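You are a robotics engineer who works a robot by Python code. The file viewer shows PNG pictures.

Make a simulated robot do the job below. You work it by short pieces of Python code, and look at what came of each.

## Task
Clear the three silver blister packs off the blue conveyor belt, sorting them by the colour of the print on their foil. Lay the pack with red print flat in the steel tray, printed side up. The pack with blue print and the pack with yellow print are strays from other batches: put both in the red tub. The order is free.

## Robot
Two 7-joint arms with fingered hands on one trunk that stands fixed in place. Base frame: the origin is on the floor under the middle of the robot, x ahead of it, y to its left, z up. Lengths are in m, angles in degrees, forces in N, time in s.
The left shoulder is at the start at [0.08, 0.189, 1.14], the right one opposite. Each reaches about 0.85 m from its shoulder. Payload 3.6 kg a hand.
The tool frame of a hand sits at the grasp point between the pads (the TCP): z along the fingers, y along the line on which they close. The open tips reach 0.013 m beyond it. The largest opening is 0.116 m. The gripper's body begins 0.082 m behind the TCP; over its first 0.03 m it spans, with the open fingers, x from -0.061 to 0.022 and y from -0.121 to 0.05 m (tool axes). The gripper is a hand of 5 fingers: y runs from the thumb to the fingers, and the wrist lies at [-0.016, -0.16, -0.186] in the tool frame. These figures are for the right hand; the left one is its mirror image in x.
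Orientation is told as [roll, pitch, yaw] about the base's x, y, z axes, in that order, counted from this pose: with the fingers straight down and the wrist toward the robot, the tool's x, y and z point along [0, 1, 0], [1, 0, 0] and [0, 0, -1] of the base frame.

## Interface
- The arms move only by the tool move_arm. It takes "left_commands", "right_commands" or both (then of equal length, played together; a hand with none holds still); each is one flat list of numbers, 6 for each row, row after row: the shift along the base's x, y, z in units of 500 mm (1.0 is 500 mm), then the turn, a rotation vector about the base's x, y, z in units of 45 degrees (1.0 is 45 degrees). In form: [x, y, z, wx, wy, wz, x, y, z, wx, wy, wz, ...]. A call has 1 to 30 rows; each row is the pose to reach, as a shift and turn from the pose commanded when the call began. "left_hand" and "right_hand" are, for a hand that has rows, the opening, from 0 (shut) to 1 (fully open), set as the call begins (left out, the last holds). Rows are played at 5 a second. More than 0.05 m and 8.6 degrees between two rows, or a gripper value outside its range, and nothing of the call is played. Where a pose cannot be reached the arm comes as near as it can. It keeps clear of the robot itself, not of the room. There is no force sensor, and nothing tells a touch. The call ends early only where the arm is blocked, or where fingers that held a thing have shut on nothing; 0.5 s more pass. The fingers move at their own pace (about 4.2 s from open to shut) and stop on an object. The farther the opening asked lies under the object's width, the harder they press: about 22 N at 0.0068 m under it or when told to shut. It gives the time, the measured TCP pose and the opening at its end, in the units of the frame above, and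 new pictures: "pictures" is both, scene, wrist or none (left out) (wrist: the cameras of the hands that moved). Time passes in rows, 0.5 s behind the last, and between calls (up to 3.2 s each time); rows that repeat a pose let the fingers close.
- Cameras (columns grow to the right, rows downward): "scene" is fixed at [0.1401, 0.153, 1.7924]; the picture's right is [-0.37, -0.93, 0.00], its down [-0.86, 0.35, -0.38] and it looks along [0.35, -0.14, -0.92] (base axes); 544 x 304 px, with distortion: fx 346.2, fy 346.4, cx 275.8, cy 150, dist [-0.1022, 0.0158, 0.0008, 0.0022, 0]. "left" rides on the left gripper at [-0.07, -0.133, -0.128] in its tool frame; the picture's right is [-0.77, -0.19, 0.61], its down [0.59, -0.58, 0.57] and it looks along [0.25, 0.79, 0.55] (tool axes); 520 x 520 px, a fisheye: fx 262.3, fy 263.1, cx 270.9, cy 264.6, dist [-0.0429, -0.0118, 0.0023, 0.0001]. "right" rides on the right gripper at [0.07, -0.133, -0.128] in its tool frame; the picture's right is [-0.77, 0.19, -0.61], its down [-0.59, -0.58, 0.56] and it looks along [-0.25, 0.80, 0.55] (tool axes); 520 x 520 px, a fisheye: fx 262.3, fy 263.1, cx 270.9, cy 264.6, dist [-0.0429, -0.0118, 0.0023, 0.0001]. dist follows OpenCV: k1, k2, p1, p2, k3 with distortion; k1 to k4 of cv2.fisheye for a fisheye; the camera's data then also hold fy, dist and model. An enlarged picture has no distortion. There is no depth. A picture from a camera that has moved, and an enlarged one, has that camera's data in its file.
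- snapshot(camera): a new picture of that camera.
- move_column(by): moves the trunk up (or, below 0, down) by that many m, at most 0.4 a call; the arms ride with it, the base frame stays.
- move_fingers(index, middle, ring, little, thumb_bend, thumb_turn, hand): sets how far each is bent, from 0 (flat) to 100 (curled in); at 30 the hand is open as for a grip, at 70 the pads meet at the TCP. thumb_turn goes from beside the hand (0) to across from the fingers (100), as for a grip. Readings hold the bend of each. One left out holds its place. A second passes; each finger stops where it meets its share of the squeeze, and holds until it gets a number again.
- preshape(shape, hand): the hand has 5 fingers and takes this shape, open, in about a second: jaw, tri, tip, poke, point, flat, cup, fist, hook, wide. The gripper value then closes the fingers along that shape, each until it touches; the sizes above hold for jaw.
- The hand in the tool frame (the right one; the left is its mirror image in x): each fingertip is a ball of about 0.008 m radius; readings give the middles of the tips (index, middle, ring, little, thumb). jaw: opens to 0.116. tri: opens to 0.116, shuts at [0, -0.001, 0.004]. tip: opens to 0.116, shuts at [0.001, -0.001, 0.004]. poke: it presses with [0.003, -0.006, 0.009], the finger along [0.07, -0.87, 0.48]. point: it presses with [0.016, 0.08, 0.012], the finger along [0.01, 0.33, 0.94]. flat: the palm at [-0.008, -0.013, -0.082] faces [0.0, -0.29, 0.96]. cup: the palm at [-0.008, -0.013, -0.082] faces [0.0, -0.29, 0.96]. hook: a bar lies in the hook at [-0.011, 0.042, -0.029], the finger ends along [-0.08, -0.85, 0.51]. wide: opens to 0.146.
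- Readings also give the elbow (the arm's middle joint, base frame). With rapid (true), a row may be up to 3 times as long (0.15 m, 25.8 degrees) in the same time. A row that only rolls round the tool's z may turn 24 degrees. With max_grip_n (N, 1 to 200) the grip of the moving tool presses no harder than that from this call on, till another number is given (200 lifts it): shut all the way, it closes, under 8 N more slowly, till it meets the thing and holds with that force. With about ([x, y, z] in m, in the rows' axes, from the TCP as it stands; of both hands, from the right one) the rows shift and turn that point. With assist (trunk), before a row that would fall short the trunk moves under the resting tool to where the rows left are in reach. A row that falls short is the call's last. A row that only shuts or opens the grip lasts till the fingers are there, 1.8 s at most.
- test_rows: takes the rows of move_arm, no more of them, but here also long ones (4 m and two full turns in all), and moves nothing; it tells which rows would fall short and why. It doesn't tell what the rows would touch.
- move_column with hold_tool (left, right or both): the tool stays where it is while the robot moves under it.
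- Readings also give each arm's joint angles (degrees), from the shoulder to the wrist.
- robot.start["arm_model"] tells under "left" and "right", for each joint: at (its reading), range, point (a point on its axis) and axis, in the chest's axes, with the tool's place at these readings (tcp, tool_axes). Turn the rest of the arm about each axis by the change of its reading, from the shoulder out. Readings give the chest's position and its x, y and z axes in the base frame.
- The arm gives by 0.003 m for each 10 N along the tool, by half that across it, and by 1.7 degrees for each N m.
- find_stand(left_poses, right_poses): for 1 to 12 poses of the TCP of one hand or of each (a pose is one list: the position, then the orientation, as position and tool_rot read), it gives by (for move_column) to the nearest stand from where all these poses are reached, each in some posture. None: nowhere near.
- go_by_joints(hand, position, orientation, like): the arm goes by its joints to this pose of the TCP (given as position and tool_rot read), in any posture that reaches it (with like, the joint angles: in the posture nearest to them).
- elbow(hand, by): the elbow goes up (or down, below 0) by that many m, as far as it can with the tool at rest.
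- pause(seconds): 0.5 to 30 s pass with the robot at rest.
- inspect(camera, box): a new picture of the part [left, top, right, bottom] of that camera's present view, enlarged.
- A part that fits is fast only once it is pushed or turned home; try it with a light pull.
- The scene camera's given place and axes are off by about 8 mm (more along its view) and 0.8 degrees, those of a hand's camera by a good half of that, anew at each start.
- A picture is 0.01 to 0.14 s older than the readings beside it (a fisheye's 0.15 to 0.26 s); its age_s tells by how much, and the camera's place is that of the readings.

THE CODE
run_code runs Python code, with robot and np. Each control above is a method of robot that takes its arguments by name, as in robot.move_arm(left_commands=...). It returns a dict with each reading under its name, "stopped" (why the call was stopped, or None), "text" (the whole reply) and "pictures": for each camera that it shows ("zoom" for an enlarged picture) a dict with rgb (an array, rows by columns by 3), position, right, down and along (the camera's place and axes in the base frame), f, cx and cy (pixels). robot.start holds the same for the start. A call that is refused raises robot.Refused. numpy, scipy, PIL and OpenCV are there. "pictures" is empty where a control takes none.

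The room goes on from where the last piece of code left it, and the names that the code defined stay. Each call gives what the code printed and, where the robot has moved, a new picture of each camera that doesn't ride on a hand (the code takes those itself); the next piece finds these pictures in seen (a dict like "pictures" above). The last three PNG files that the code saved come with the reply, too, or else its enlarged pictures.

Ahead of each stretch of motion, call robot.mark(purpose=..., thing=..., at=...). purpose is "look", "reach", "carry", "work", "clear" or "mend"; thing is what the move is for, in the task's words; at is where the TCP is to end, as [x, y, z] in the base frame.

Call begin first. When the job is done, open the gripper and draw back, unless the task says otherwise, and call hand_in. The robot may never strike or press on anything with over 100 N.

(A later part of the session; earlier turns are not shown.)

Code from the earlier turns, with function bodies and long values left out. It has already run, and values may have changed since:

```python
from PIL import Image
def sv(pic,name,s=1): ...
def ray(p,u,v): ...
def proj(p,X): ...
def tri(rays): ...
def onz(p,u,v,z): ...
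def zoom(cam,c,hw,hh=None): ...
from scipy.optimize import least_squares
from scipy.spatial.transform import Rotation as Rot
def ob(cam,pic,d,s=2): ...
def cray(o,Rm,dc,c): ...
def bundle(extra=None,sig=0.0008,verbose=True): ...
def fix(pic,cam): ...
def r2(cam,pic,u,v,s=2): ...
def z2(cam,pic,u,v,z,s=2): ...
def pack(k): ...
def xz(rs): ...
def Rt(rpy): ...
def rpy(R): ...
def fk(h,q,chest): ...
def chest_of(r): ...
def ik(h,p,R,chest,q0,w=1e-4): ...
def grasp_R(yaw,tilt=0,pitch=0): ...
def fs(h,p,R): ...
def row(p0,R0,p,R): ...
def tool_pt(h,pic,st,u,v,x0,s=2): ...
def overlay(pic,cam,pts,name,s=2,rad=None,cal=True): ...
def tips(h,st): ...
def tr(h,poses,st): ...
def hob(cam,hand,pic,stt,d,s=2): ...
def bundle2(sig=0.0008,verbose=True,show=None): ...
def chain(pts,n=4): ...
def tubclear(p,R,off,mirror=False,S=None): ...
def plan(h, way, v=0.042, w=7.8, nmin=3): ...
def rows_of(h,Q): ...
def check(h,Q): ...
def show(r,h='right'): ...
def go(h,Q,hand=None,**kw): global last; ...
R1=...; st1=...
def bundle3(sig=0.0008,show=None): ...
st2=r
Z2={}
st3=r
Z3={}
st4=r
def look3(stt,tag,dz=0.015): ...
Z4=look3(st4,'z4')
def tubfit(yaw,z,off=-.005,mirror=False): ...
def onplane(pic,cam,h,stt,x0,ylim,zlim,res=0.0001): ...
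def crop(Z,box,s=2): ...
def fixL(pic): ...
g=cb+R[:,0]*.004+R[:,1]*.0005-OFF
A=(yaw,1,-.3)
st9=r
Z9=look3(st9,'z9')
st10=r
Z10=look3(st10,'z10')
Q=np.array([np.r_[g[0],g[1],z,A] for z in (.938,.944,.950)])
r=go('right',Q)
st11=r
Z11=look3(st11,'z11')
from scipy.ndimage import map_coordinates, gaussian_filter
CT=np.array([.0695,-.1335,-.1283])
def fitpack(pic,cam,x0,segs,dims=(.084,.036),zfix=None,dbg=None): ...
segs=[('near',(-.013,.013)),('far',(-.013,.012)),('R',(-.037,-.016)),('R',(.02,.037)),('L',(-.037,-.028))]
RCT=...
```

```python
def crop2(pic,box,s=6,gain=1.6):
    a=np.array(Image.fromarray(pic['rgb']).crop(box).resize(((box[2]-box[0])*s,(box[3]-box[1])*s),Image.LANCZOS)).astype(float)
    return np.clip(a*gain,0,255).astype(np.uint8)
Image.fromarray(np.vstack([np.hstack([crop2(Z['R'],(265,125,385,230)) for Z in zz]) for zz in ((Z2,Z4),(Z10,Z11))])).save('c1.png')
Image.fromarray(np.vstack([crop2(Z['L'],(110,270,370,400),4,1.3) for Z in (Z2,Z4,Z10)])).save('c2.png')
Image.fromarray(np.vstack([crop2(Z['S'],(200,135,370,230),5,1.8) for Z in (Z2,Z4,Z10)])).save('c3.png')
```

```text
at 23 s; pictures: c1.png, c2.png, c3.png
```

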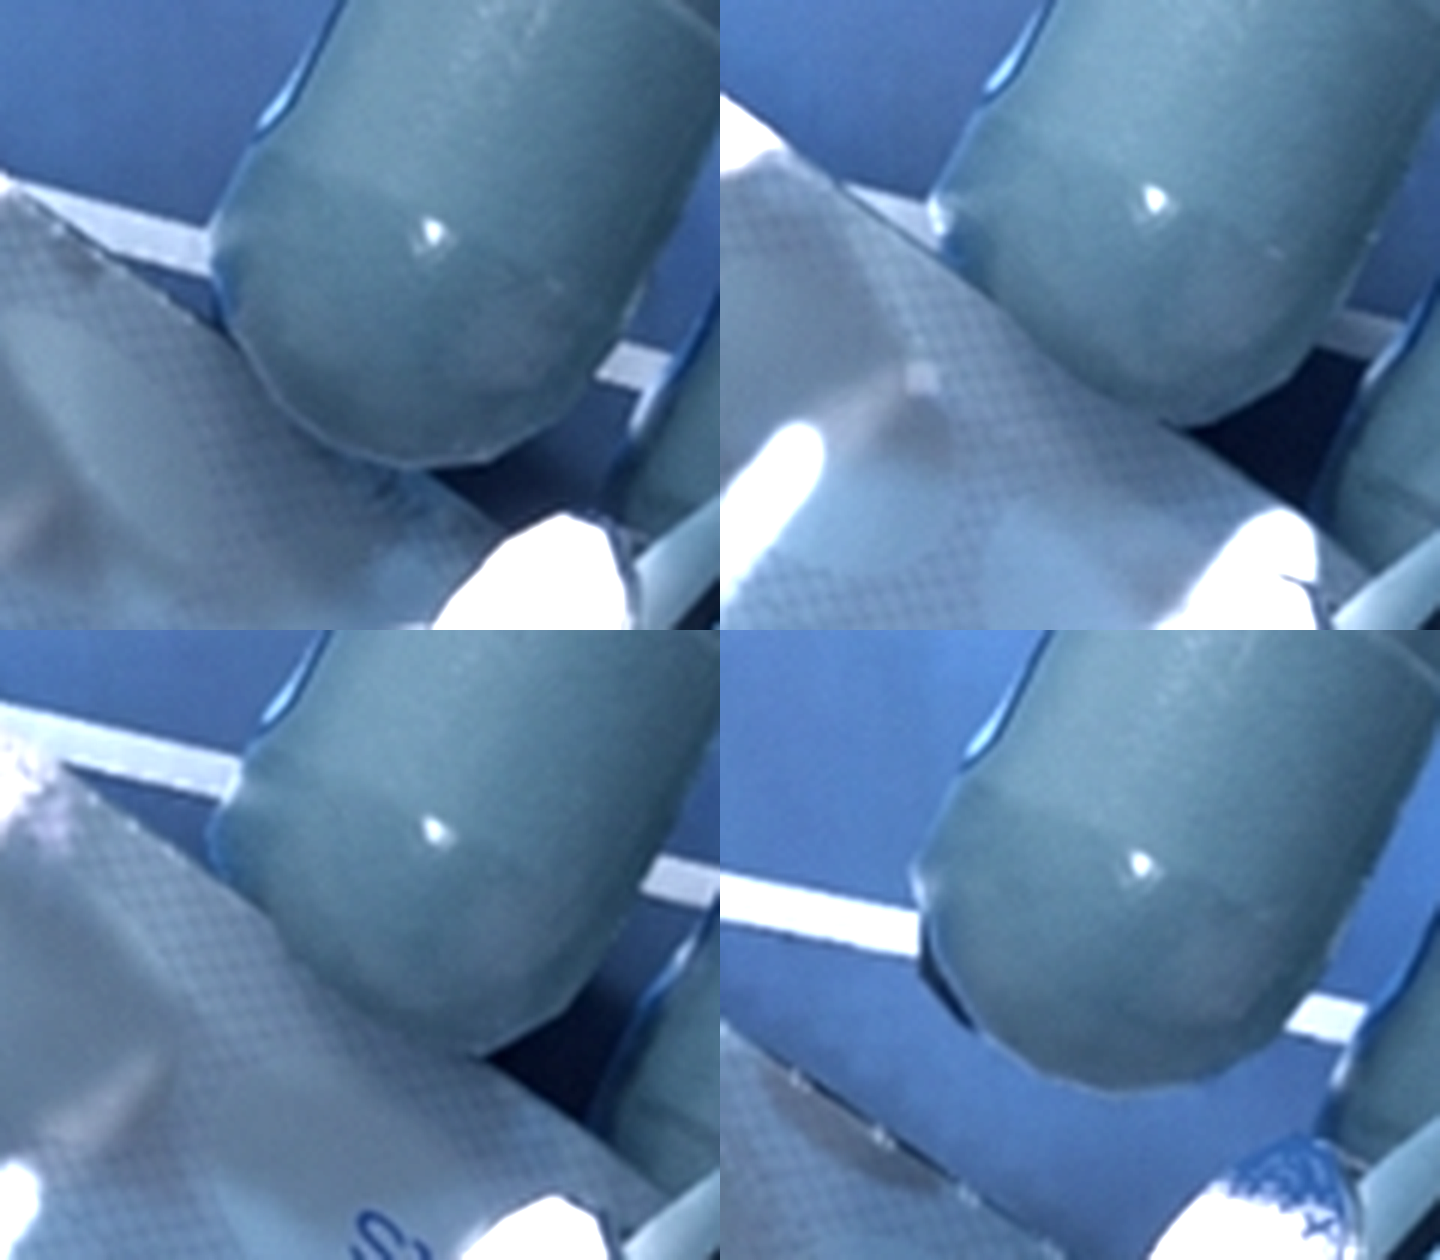

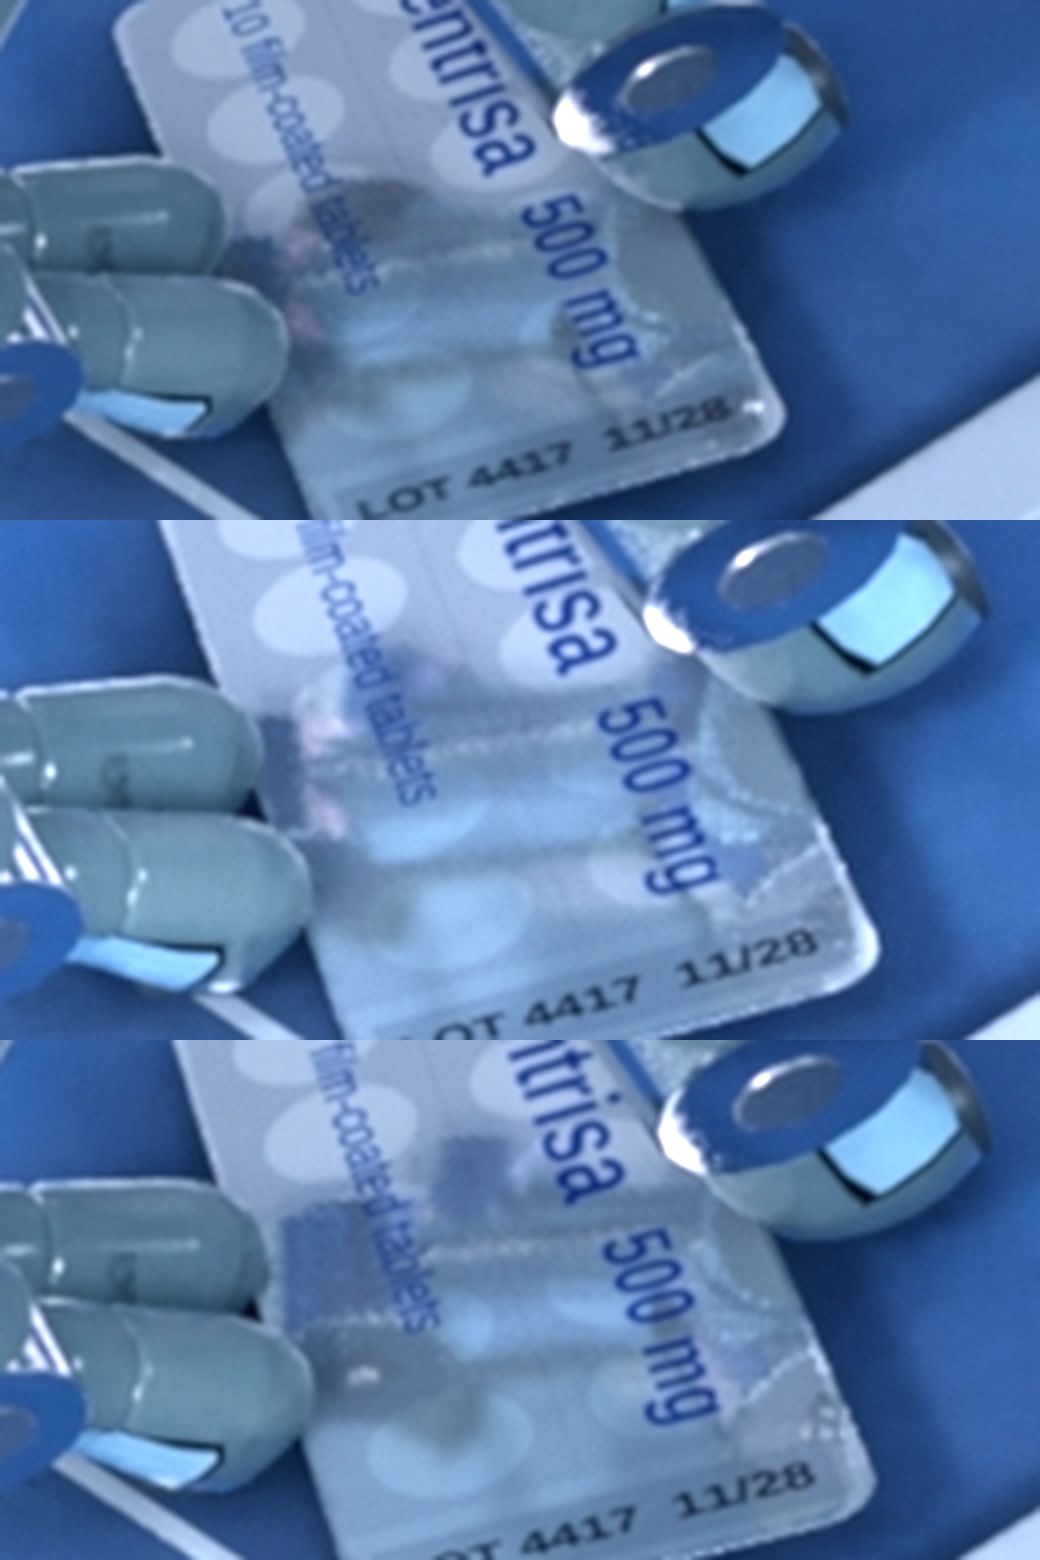

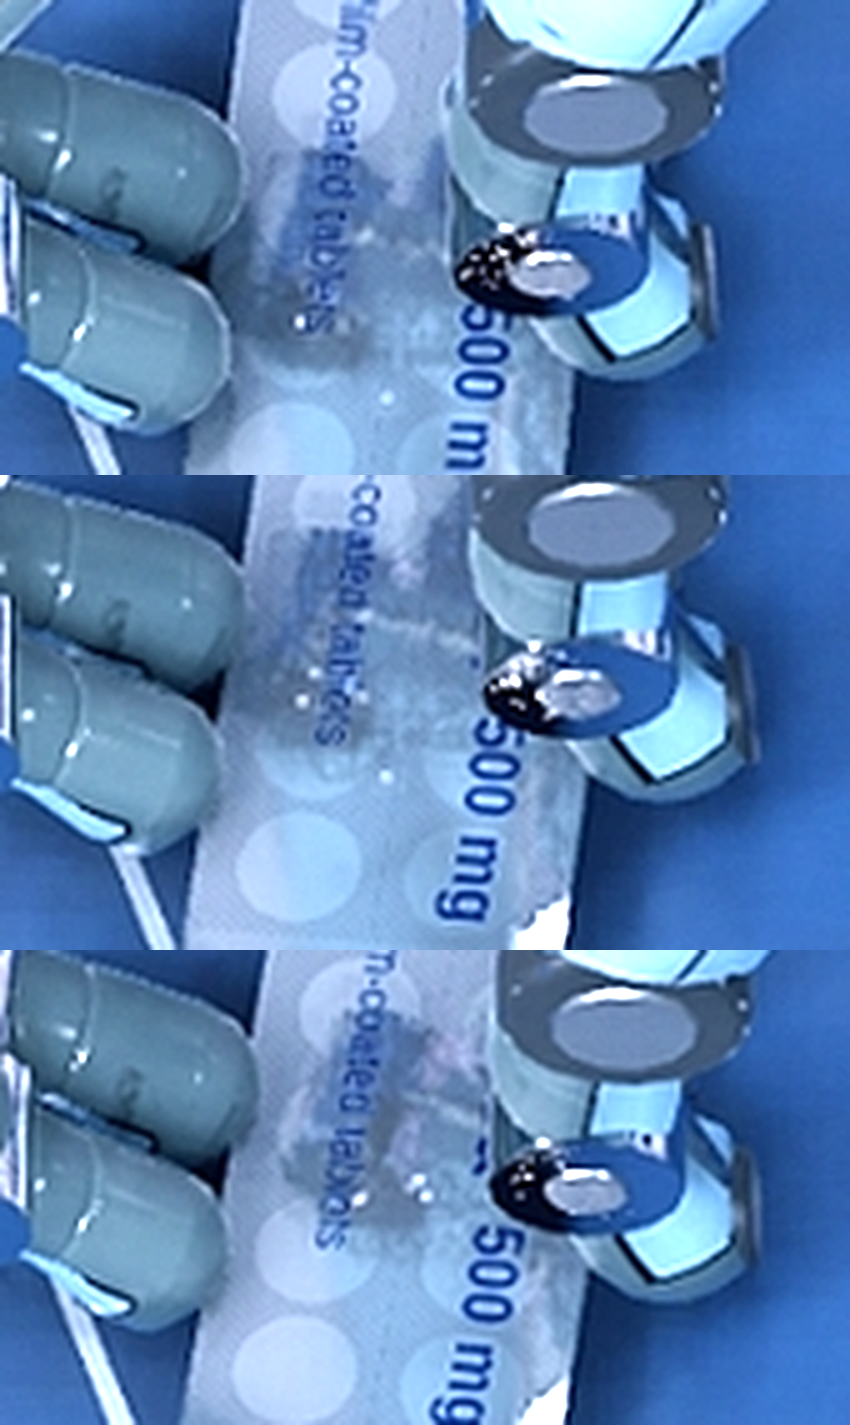

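```python
g=np.array([.6942,.0248]); A=(61.6,1.5,.6)
robot.mark(purpose='mend',thing='blister pack with blue print',at=[.6942,.0248,.939])
def inhand(Z,x0=None,sg=None):
    pic=Z; Rc=np.stack([pic['right'],pic['down'],pic['along']],1); R=Rc@RCT.T; tcp=pic['position']-R@CT
    yaw=np.arctan2(-R[1,0],-R[0,0])
    x,e=fitpack(pic,'right',x0 if x0 is not None else np.r_[tcp+R@[-.003,0,.007],yaw],sg or segs)
    print('tcp',tcp,'pack',x[:3],np.degrees(x[3]).round(1),'err',round(e,3),'in tool mm',(R.T@(x[:3]-tcp)*1000).round(2)); return x
def zs(g,A,z): return np.array([np.r_[g[0],g[1],q,A] for q in z])
r=go('right',zs(g,A,(.949,.945,.941,.939)),hand=.345)
Za=zoom('right',(245,315),65); inhand(Za)
r=go('right',zs(g,A,(.939,.939,.939,.939,.938,.9372)),hand=.285,max_grip_n=1.5); st12=r
Z12=look3(st12,'z12'); inhand(Z12['R'])
```

```text
stopped None
t 24.1
right_position [0.696, 0.0257, 0.9395]
right_tool_rot [1.3, 0.2, 61.8]
right_opening 0.0401
right_bend [56.0, 56.0, 95.0, 96.0, 56.0, 100.0]
right_fingertips [[0.0086, 0.0266, 0.0054], [-0.0092, 0.0282, 0.0037], [-0.025, -0.0267, -0.0504], [-0.0374, -0.0289, -0.0603], [0.0, -0.0275, 0.0045]]
right_joint angles [74.8, 24.7, -26.6, 54.2, 75.1, -69.2, -34.9]
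right_elbow [0.3806, -0.2323, 1.0536]
chest position [0.0414, 0.0007, 1.1332]
["right joints allow a turn about the tool's z of: [110.0, -10.0]"]
tcp [0.6965 0.0255 0.94  ] pack [0.6974 0.0218 0.9327] -28.2 err 0.025 in tool mm [-2.64 -2.81  7.23]
stopped None
t 26.0
right_position [0.6961, 0.0259, 0.9384]
right_tool_rot [1.3, 0.1, 61.8]
right_opening 0.0354
right_bend [58.0, 58.0, 96.0, 98.0, 57.0, 100.0]
right_fingertips [[0.0088, 0.0258, 0.0047], [-0.0099, 0.025, 0.0039], [-0.0261, -0.0262, -0.0543], [-0.0371, -0.0277, -0.0631], [0.0005, -0.026, 0.0045]]
right_joint angles [74.6, 24.8, -26.6, 54.5, 75.0, -69.1, -34.9]
right_elbow [0.3803, -0.2307, 1.052]
chest position [0.0413, 0.0007, 1.1333]
["right joints allow a turn about the tool's z of: [110.0, -10.0]"]
tcp by cam [0.6956 0.0265 0.9405]
[[0.7004 0.0528 0.9339]
 [0.7166 0.0433 0.9342]
 [0.6833 0.0033 0.934 ]]
tcp [0.6956 0.0263 0.9404] pack [0.6966 0.0244 0.9338] -28.1 err 0.032 in tool mm [-1.9  -1.16  6.5 ]
at 26 s; pictures: scene, z12_R.png, z12_L.png, z12_S.png
```

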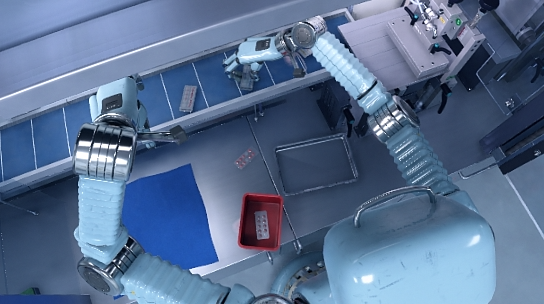

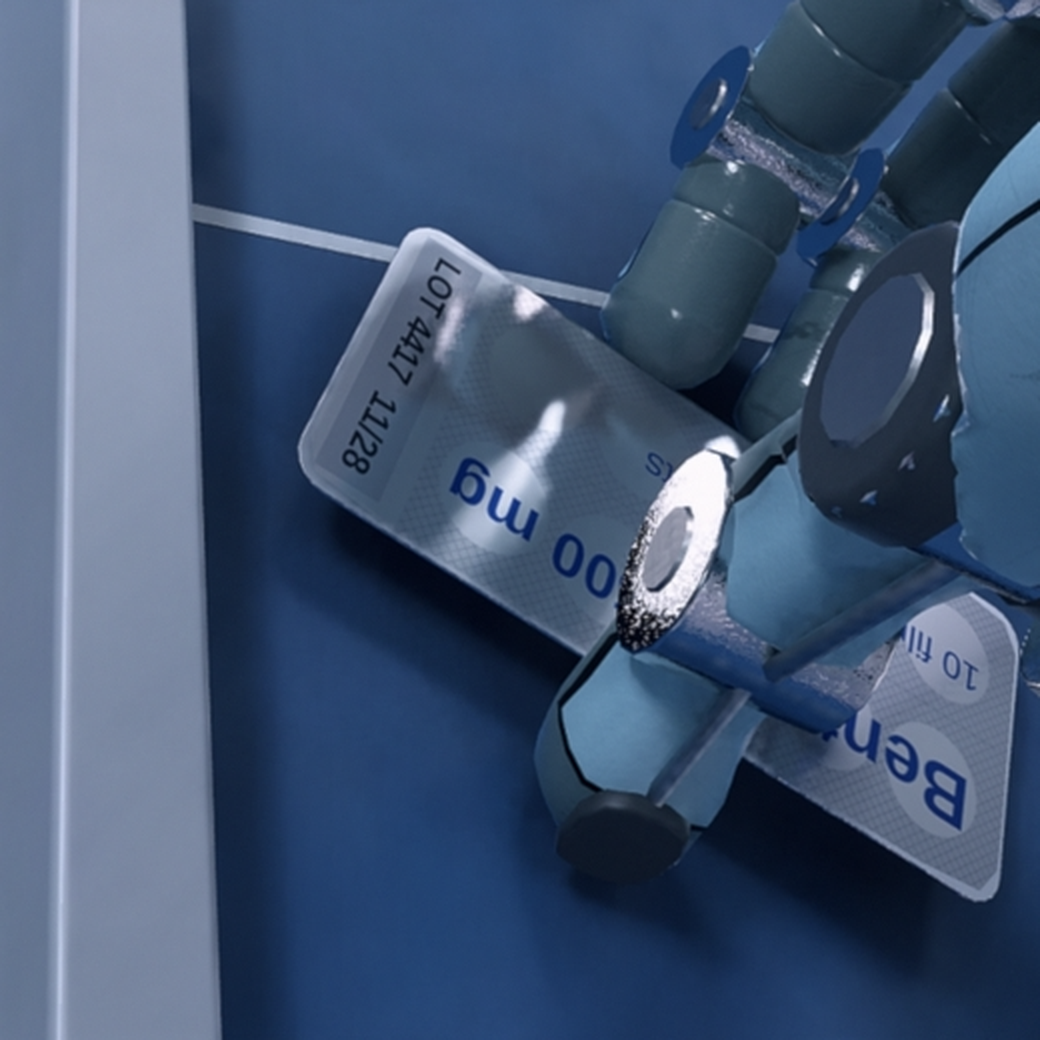

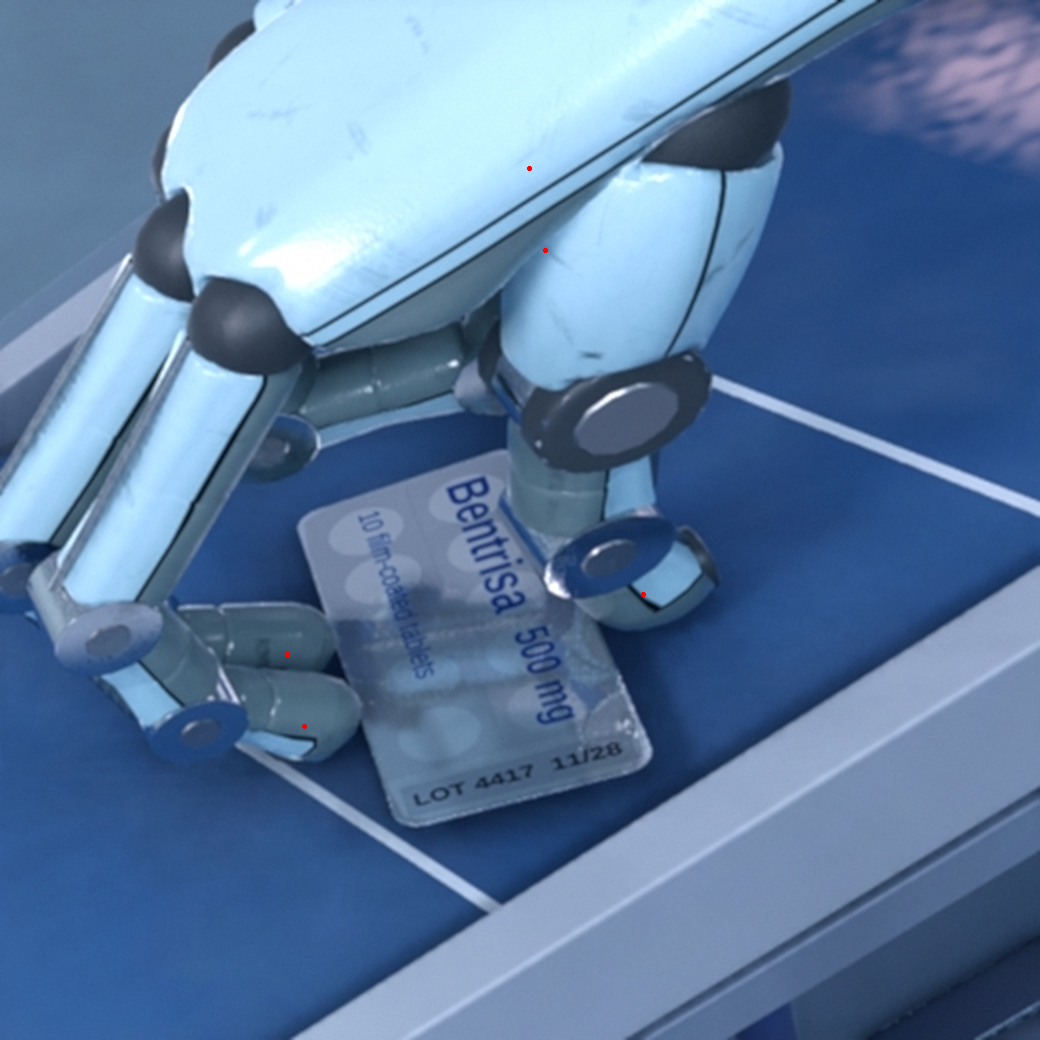

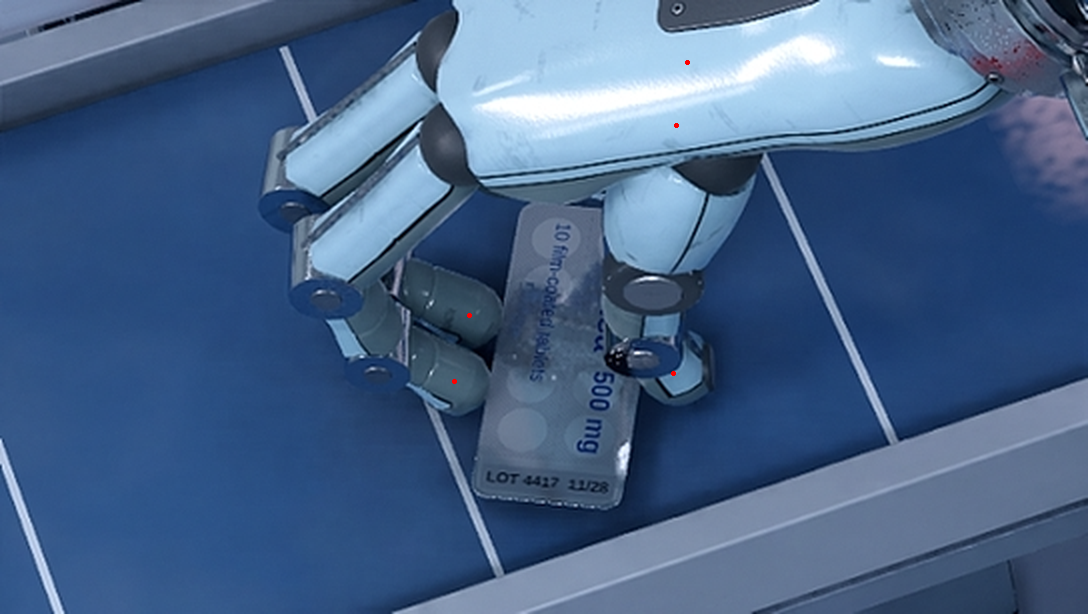

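```python
robot.mark(purpose='carry',thing='blister pack with blue print',at=[.32,.14,.755])
r=go('right',zs(g,A,(.9435,))); st13=r
Z13=look3(st13,'z13'); inhand(Z13['R'])
```

```text
stopped None
t 27.3
right_position [0.6963, 0.0256, 0.946]
right_tool_rot [1.3, 0.7, 61.8]
right_opening 0.0349
right_bend [58.0, 58.0, 95.0, 96.0, 58.0, 100.0]
right_fingertips [[0.0088, 0.0258, 0.0047], [-0.0099, 0.025, 0.0039], [-0.0267, -0.0273, -0.0505], [-0.0367, -0.0289, -0.06], [0.0005, -0.026, 0.0045]]
right_joint angles [75.5, 24.9, -26.7, 54.3, 74.9, -70.0, -34.3]
right_elbow [0.3815, -0.2298, 1.0583]
chest position [0.0414, 0.0008, 1.1332]
["right joints allow a turn about the tool's z of: [110.0, -10.0]"]
tcp by cam [0.694  0.0253 0.9456]
[[0.7006 0.0525 0.9412]
 [0.7167 0.043  0.9416]
 [0.6835 0.0029 0.9418]]
tcp [0.694  0.0254 0.9457] pack [0.6927 0.0231 0.9406] -28.4 err 0.15 in tool mm [-0.06 -2.57  5.15]
at 27 s; pictures: scene, z13_R.png, z13_L.png, z13_S.png
```

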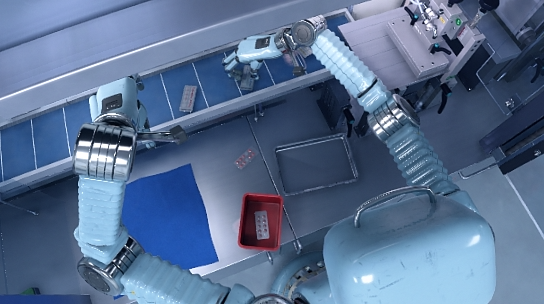

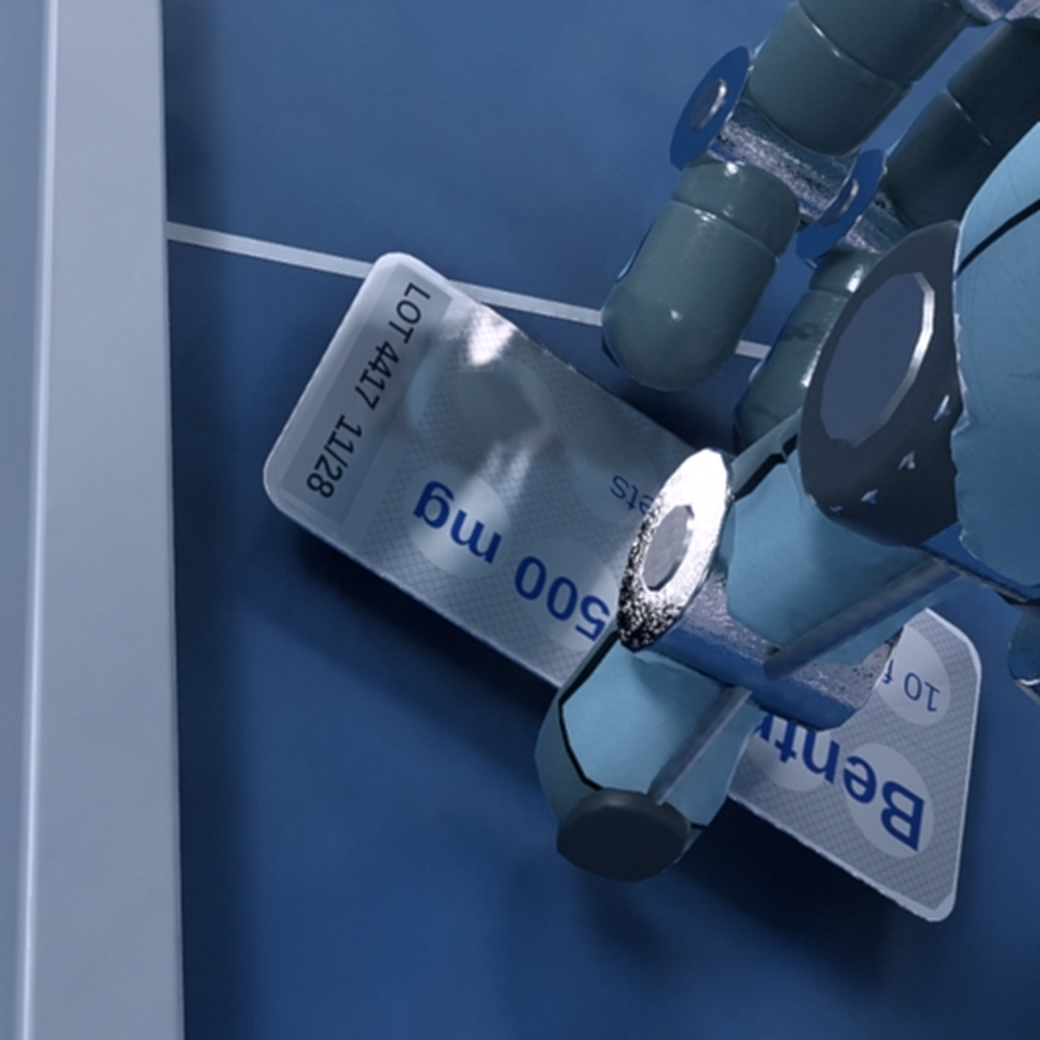

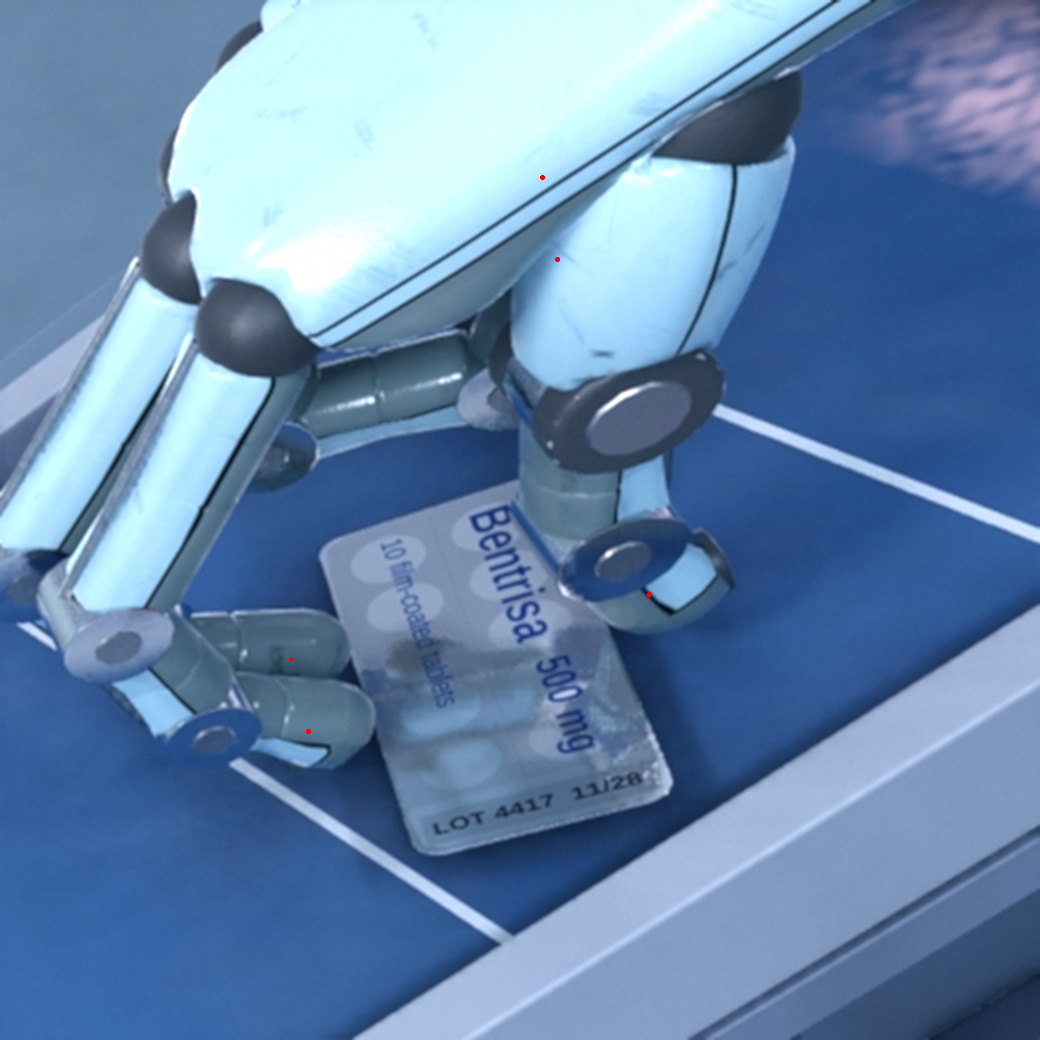

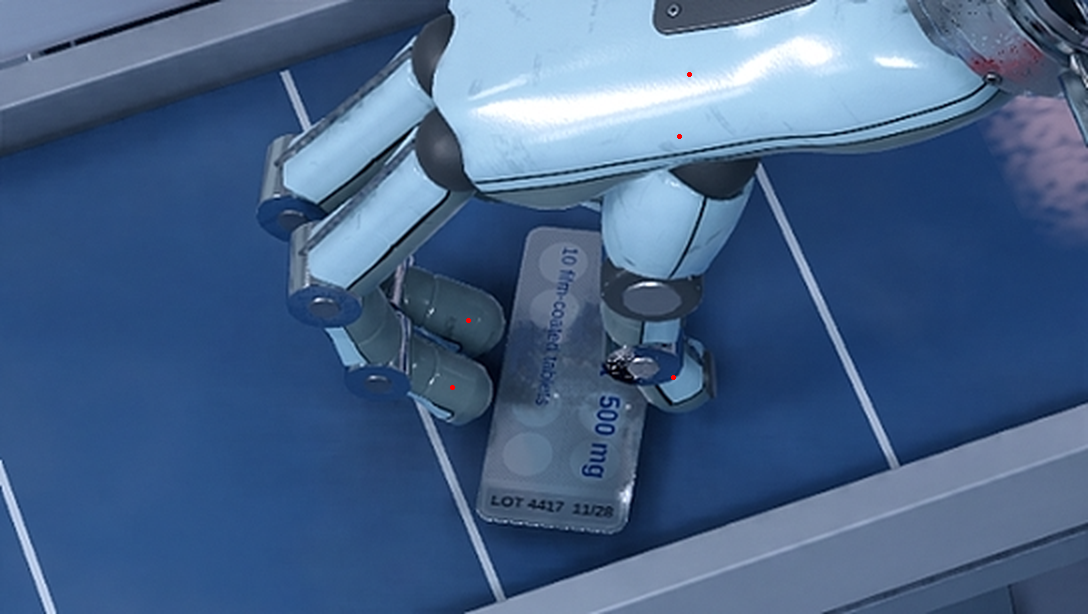

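```python
xp=inhand(Z13['R'],[.696,.0235,.933,np.radians(-28.2)])
R=grasp_R(*A); ty=R[:2,1]
g2=g+ty*.0055
robot.mark(purpose='mend',thing='blister pack with blue print',at=[float(g2[0]),float(g2[1]),.942])
Q=np.array([np.r_[g+ty*d,z,A] for d,z in ((.001,.946),(.004,.9468),(.0055,.946),(.0055,.9445),(.0055,.943),(.0055,.9415))])
r=go('right',Q,hand=.255,max_grip_n=8); st14=r
Z14=look3(st14,'z14')
```

```text
tcp [0.694  0.0254 0.9457] pack [0.6945 0.0237 0.9332] -28.5 err 0.033 in tool mm [-1.47 -1.06 12.47]
stopped None
t 29.0
right_position [0.6963, 0.0293, 0.9434]
right_tool_rot [1.4, 0.8, 61.7]
right_opening 0.0271
right_bend [60.0, 60.0, 95.0, 96.0, 59.0, 100.0]
right_fingertips [[0.0095, 0.0221, 0.0043], [-0.0103, 0.023, 0.0045], [-0.025, -0.0275, -0.0512], [-0.0367, -0.0289, -0.06], [-0.0006, -0.0237, 0.0044]]
right_joint angles [76.0, 24.1, -26.8, 53.1, 74.7, -69.5, -34.7]
right_elbow [0.3811, -0.2251, 1.062]
chest position [0.0413, 0.0007, 1.1333]
["right joints allow a turn about the tool's z of: [110.0, -10.0]"]
tcp by cam [0.6979 0.0313 0.9433]
[[0.6983 0.0533 0.939 ]
 [0.7161 0.0447 0.9383]
 [0.6855 0.0081 0.9393]]
at 29 s; pictures: scene, z14_R.png, z14_L.png, z14_S.png
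```

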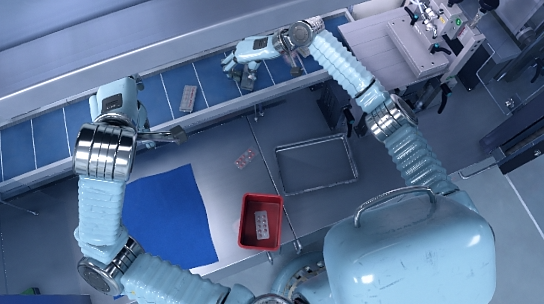

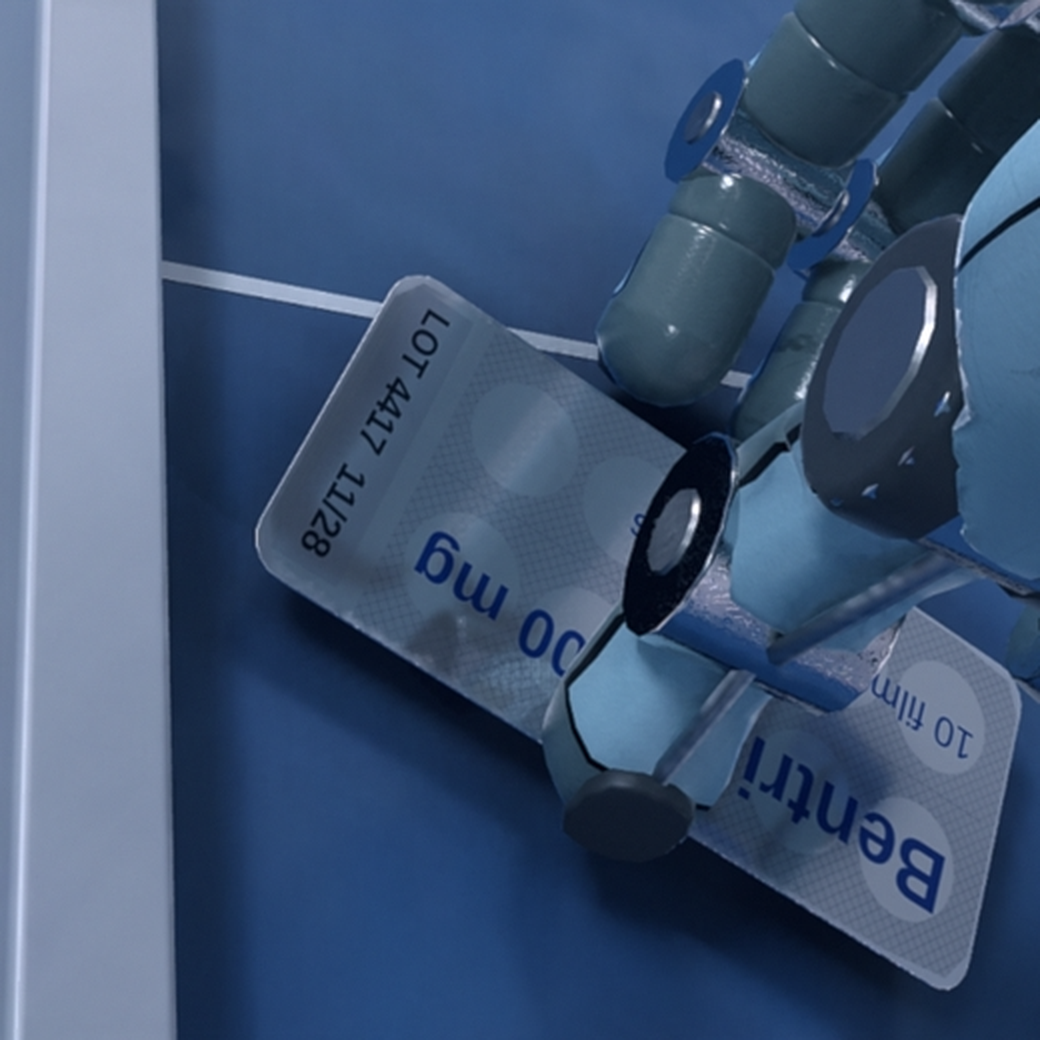

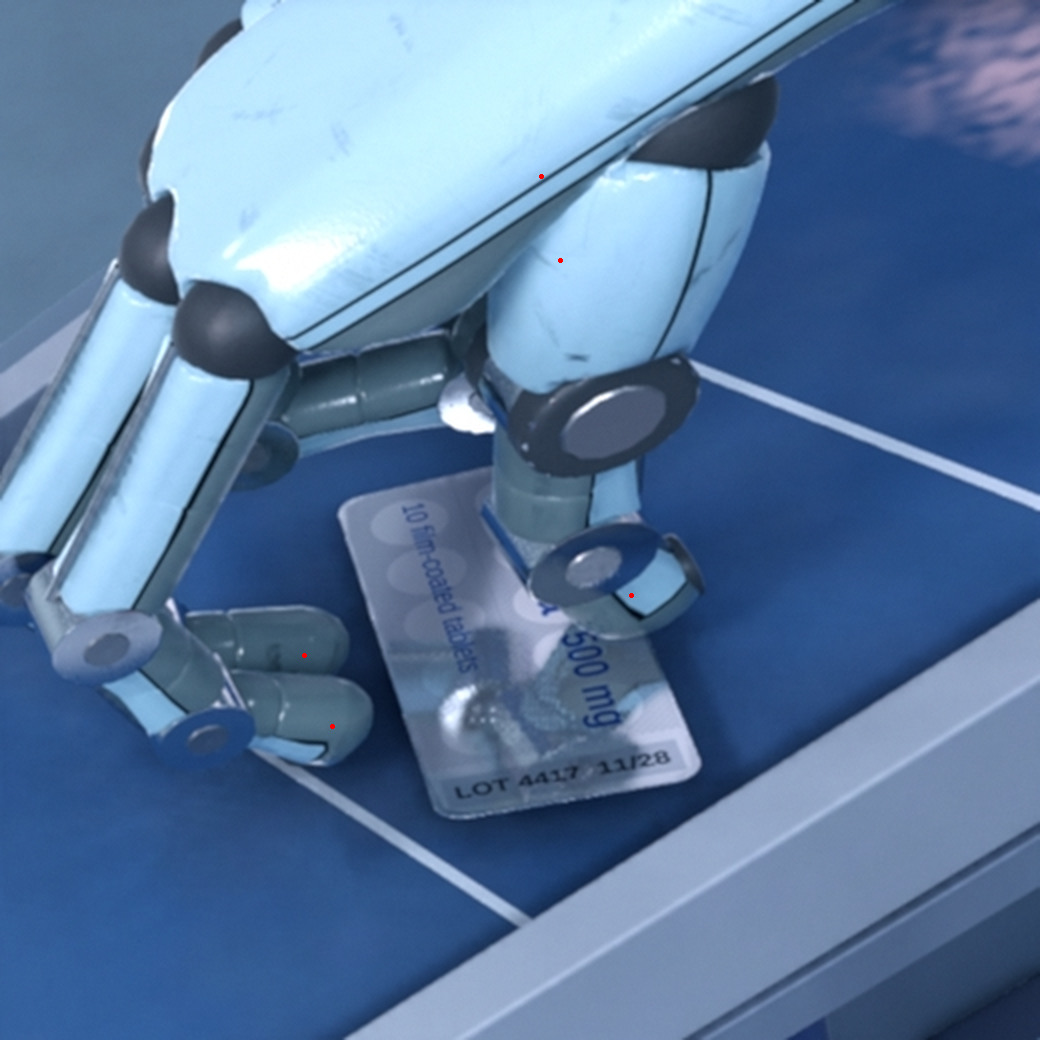

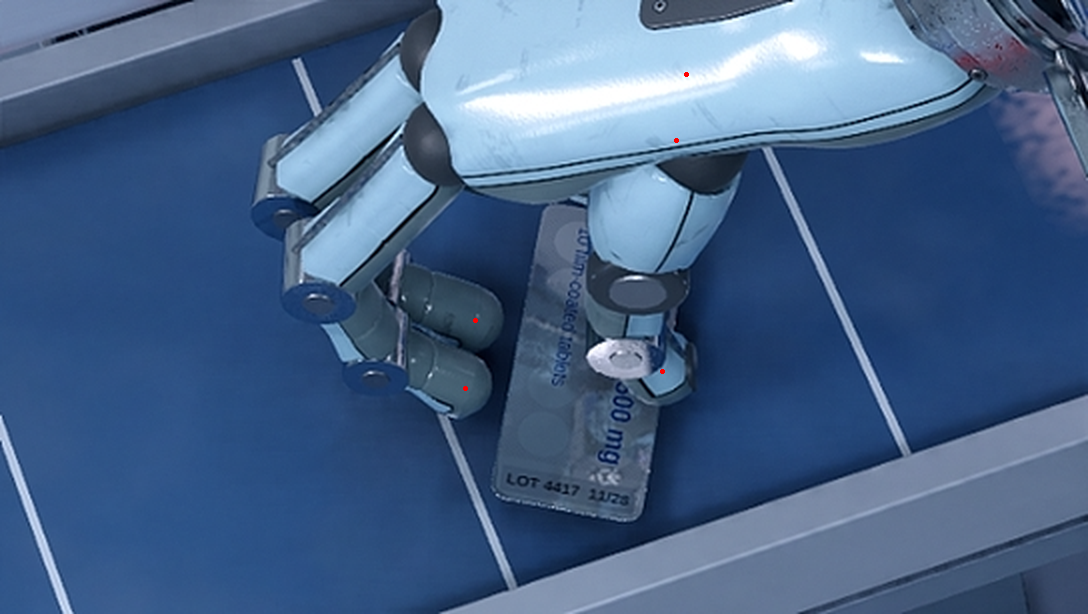

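```python
def toolpose(pic):
    Rc=np.stack([pic['right'],pic['down'],pic['along']],1); R=Rc@RCT.T; U,_,Vt=np.linalg.svd(R); R=U@Vt
    return pic['position']-R@CT,R
CORN=dict(A=(.042,.018,0),B=(.042,-.018,0),C=(-.042,-.018,0),D=(-.042,.018,0))
def fit6(pic,corners,sg=None,cam='right',more=()):
    q=fix(pic,cam); tcp,R=toolpose(pic); yaw=np.arctan2(-R[1,0],-R[0,0])
    RR=lambda x:Rot.from_euler('ZYX',x[3:]).as_matrix()
    def rc(x):
        r=[proj(q,x[:3]+RR(x)@CORN[k])[0]-((np.array(v)+.5)/2-.5) for k,v in corners.items()]
        for c,p,d in more: r+=[.5*(proj(fix(p,c),x[:3]+RR(x)@CORN[k])[0]-((np.array(v)+.5)/2-.5)) for k,v in d.items()]
        return np.ravel(r)
    x=least_squares(rc,np.r_[tcp,yaw,0,.4],x_scale=[.001]*3+[.02]*3).x
    f=gaussian_filter(pic['rgb'][...,0].astype(float),.6); e=None
    for rng in ((.0012,.0007) if sg!=[] else ()):
        E=[]
        for side,(t0,t1) in (sg or segs):
            n=np.array({'far':(1,0,0),'near':(-1,0,0),'L':(0,1,0),'R':(0,-1,0)}[side],float); t=abs(n[[1,0,2]])
            for tt in np.linspace(t0,t1,14):
                ds=np.linspace(-rng,rng,41); uv=proj(q,x[:3]+(n*[.042,.018,0]+t*tt+ds[:,None]*n)@RR(x).T)
                v=map_coordinates(f,uv[:,::-1].T,order=3,mode='nearest'); E.append((n,ray(q,*uv[(-np.gradient(v)).argmax()])))
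        def res(y):
            M=RR(y); r=[]
            for n,(o,d) in E:
                o=M.T@(o-y[:3]); d=M.T@d; X=o-d*o[2]/d[2]; r.append(X@n-abs(n)@[.042,.018,0])
            return np.array(r)*1000
        s=least_squares(res,x,loss='cauchy',f_scale=.15,x_scale=[.001]*3+[.02]*3); x=s.x; e=np.median(abs(s.fun))
    M=RR(x); print('centre',x[:3],'yaw,pitch,roll',np.degrees(x[3:]).round(1),'err',e,'tcp',tcp)
    for k,p in dict(centre=(0,0,0),near_edge=(0,-.018,0),far_edge=(0,.018,0),LOTend=(-.042,0,0),farend=(.042,0,0)).items(): X=x[:3]+M@p; print('  ',k,'z',X[2].round(4),'tool mm',(R.T@(X-tcp)*1000).round(1))
    return x[:3],M
_=fit6(Z14['R'],dict(D=(410,264),C=(247,553),B=(962,1003),A=(1025,676)))
```

```text
centre [0.697  0.0229 0.9346] yaw,pitch,roll [-28.4   0.1   9.1] err 0.010564927340911759 tcp [0.6982 0.0313 0.9436]
   centre z 0.9346 tool mm [-3.1 -7.9  9. ]
   near_edge z 0.9318 tool mm [ -3.1 -25.7  12.1]
   far_edge z 0.9375 tool mm [-3.   9.8  5.9]
   LOTend z 0.9347 tool mm [38.9 -7.8  9.8]
   farend z 0.9345 tool mm [-45.1  -8.    8.2]
at 29 s; pictures: none, as the robot has not moved
```

```python
Q=np.array([np.r_[g2+ty*d,z,A] for d,z in ((-.0035,.941),(-.007,.940),(-.0092,.9388),(-.0107,.9378))])
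r=go('right',Q,hand=.17); st15=r
Z15=look3(st15,'z15')
```

```text
stopped None
t 30.3
right_position [0.6924, 0.023, 0.9452]
right_tool_rot [1.2, 0.5, 61.8]
right_opening 0.0171
right_bend [63.0, 62.0, 98.0, 99.0, 66.0, 100.0]
right_fingertips [[0.009, 0.0189, 0.0042], [-0.0096, 0.0207, 0.004], [-0.0249, -0.027, -0.0565], [-0.037, -0.0282, -0.0649], [0.0001, -0.0174, 0.0037]]
right_joint angles [74.4, 25.5, -26.4, 56.0, 74.8, -70.0, -33.9]
right_elbow [0.3768, -0.236, 1.0579]
chest position [0.0408, 0.0008, 1.1346]
["right joints allow a turn about the tool's z of: [110.0, -10.0]"]
tcp by cam [0.6931 0.0221 0.9438]
[[0.6933 0.0439 0.941 ]
 [0.7105 0.0367 0.9408]
 [0.684  0.0077 0.9417]]
at 30 s; pictures: scene, z15_R.png, z15_L.png, z15_S.png
```

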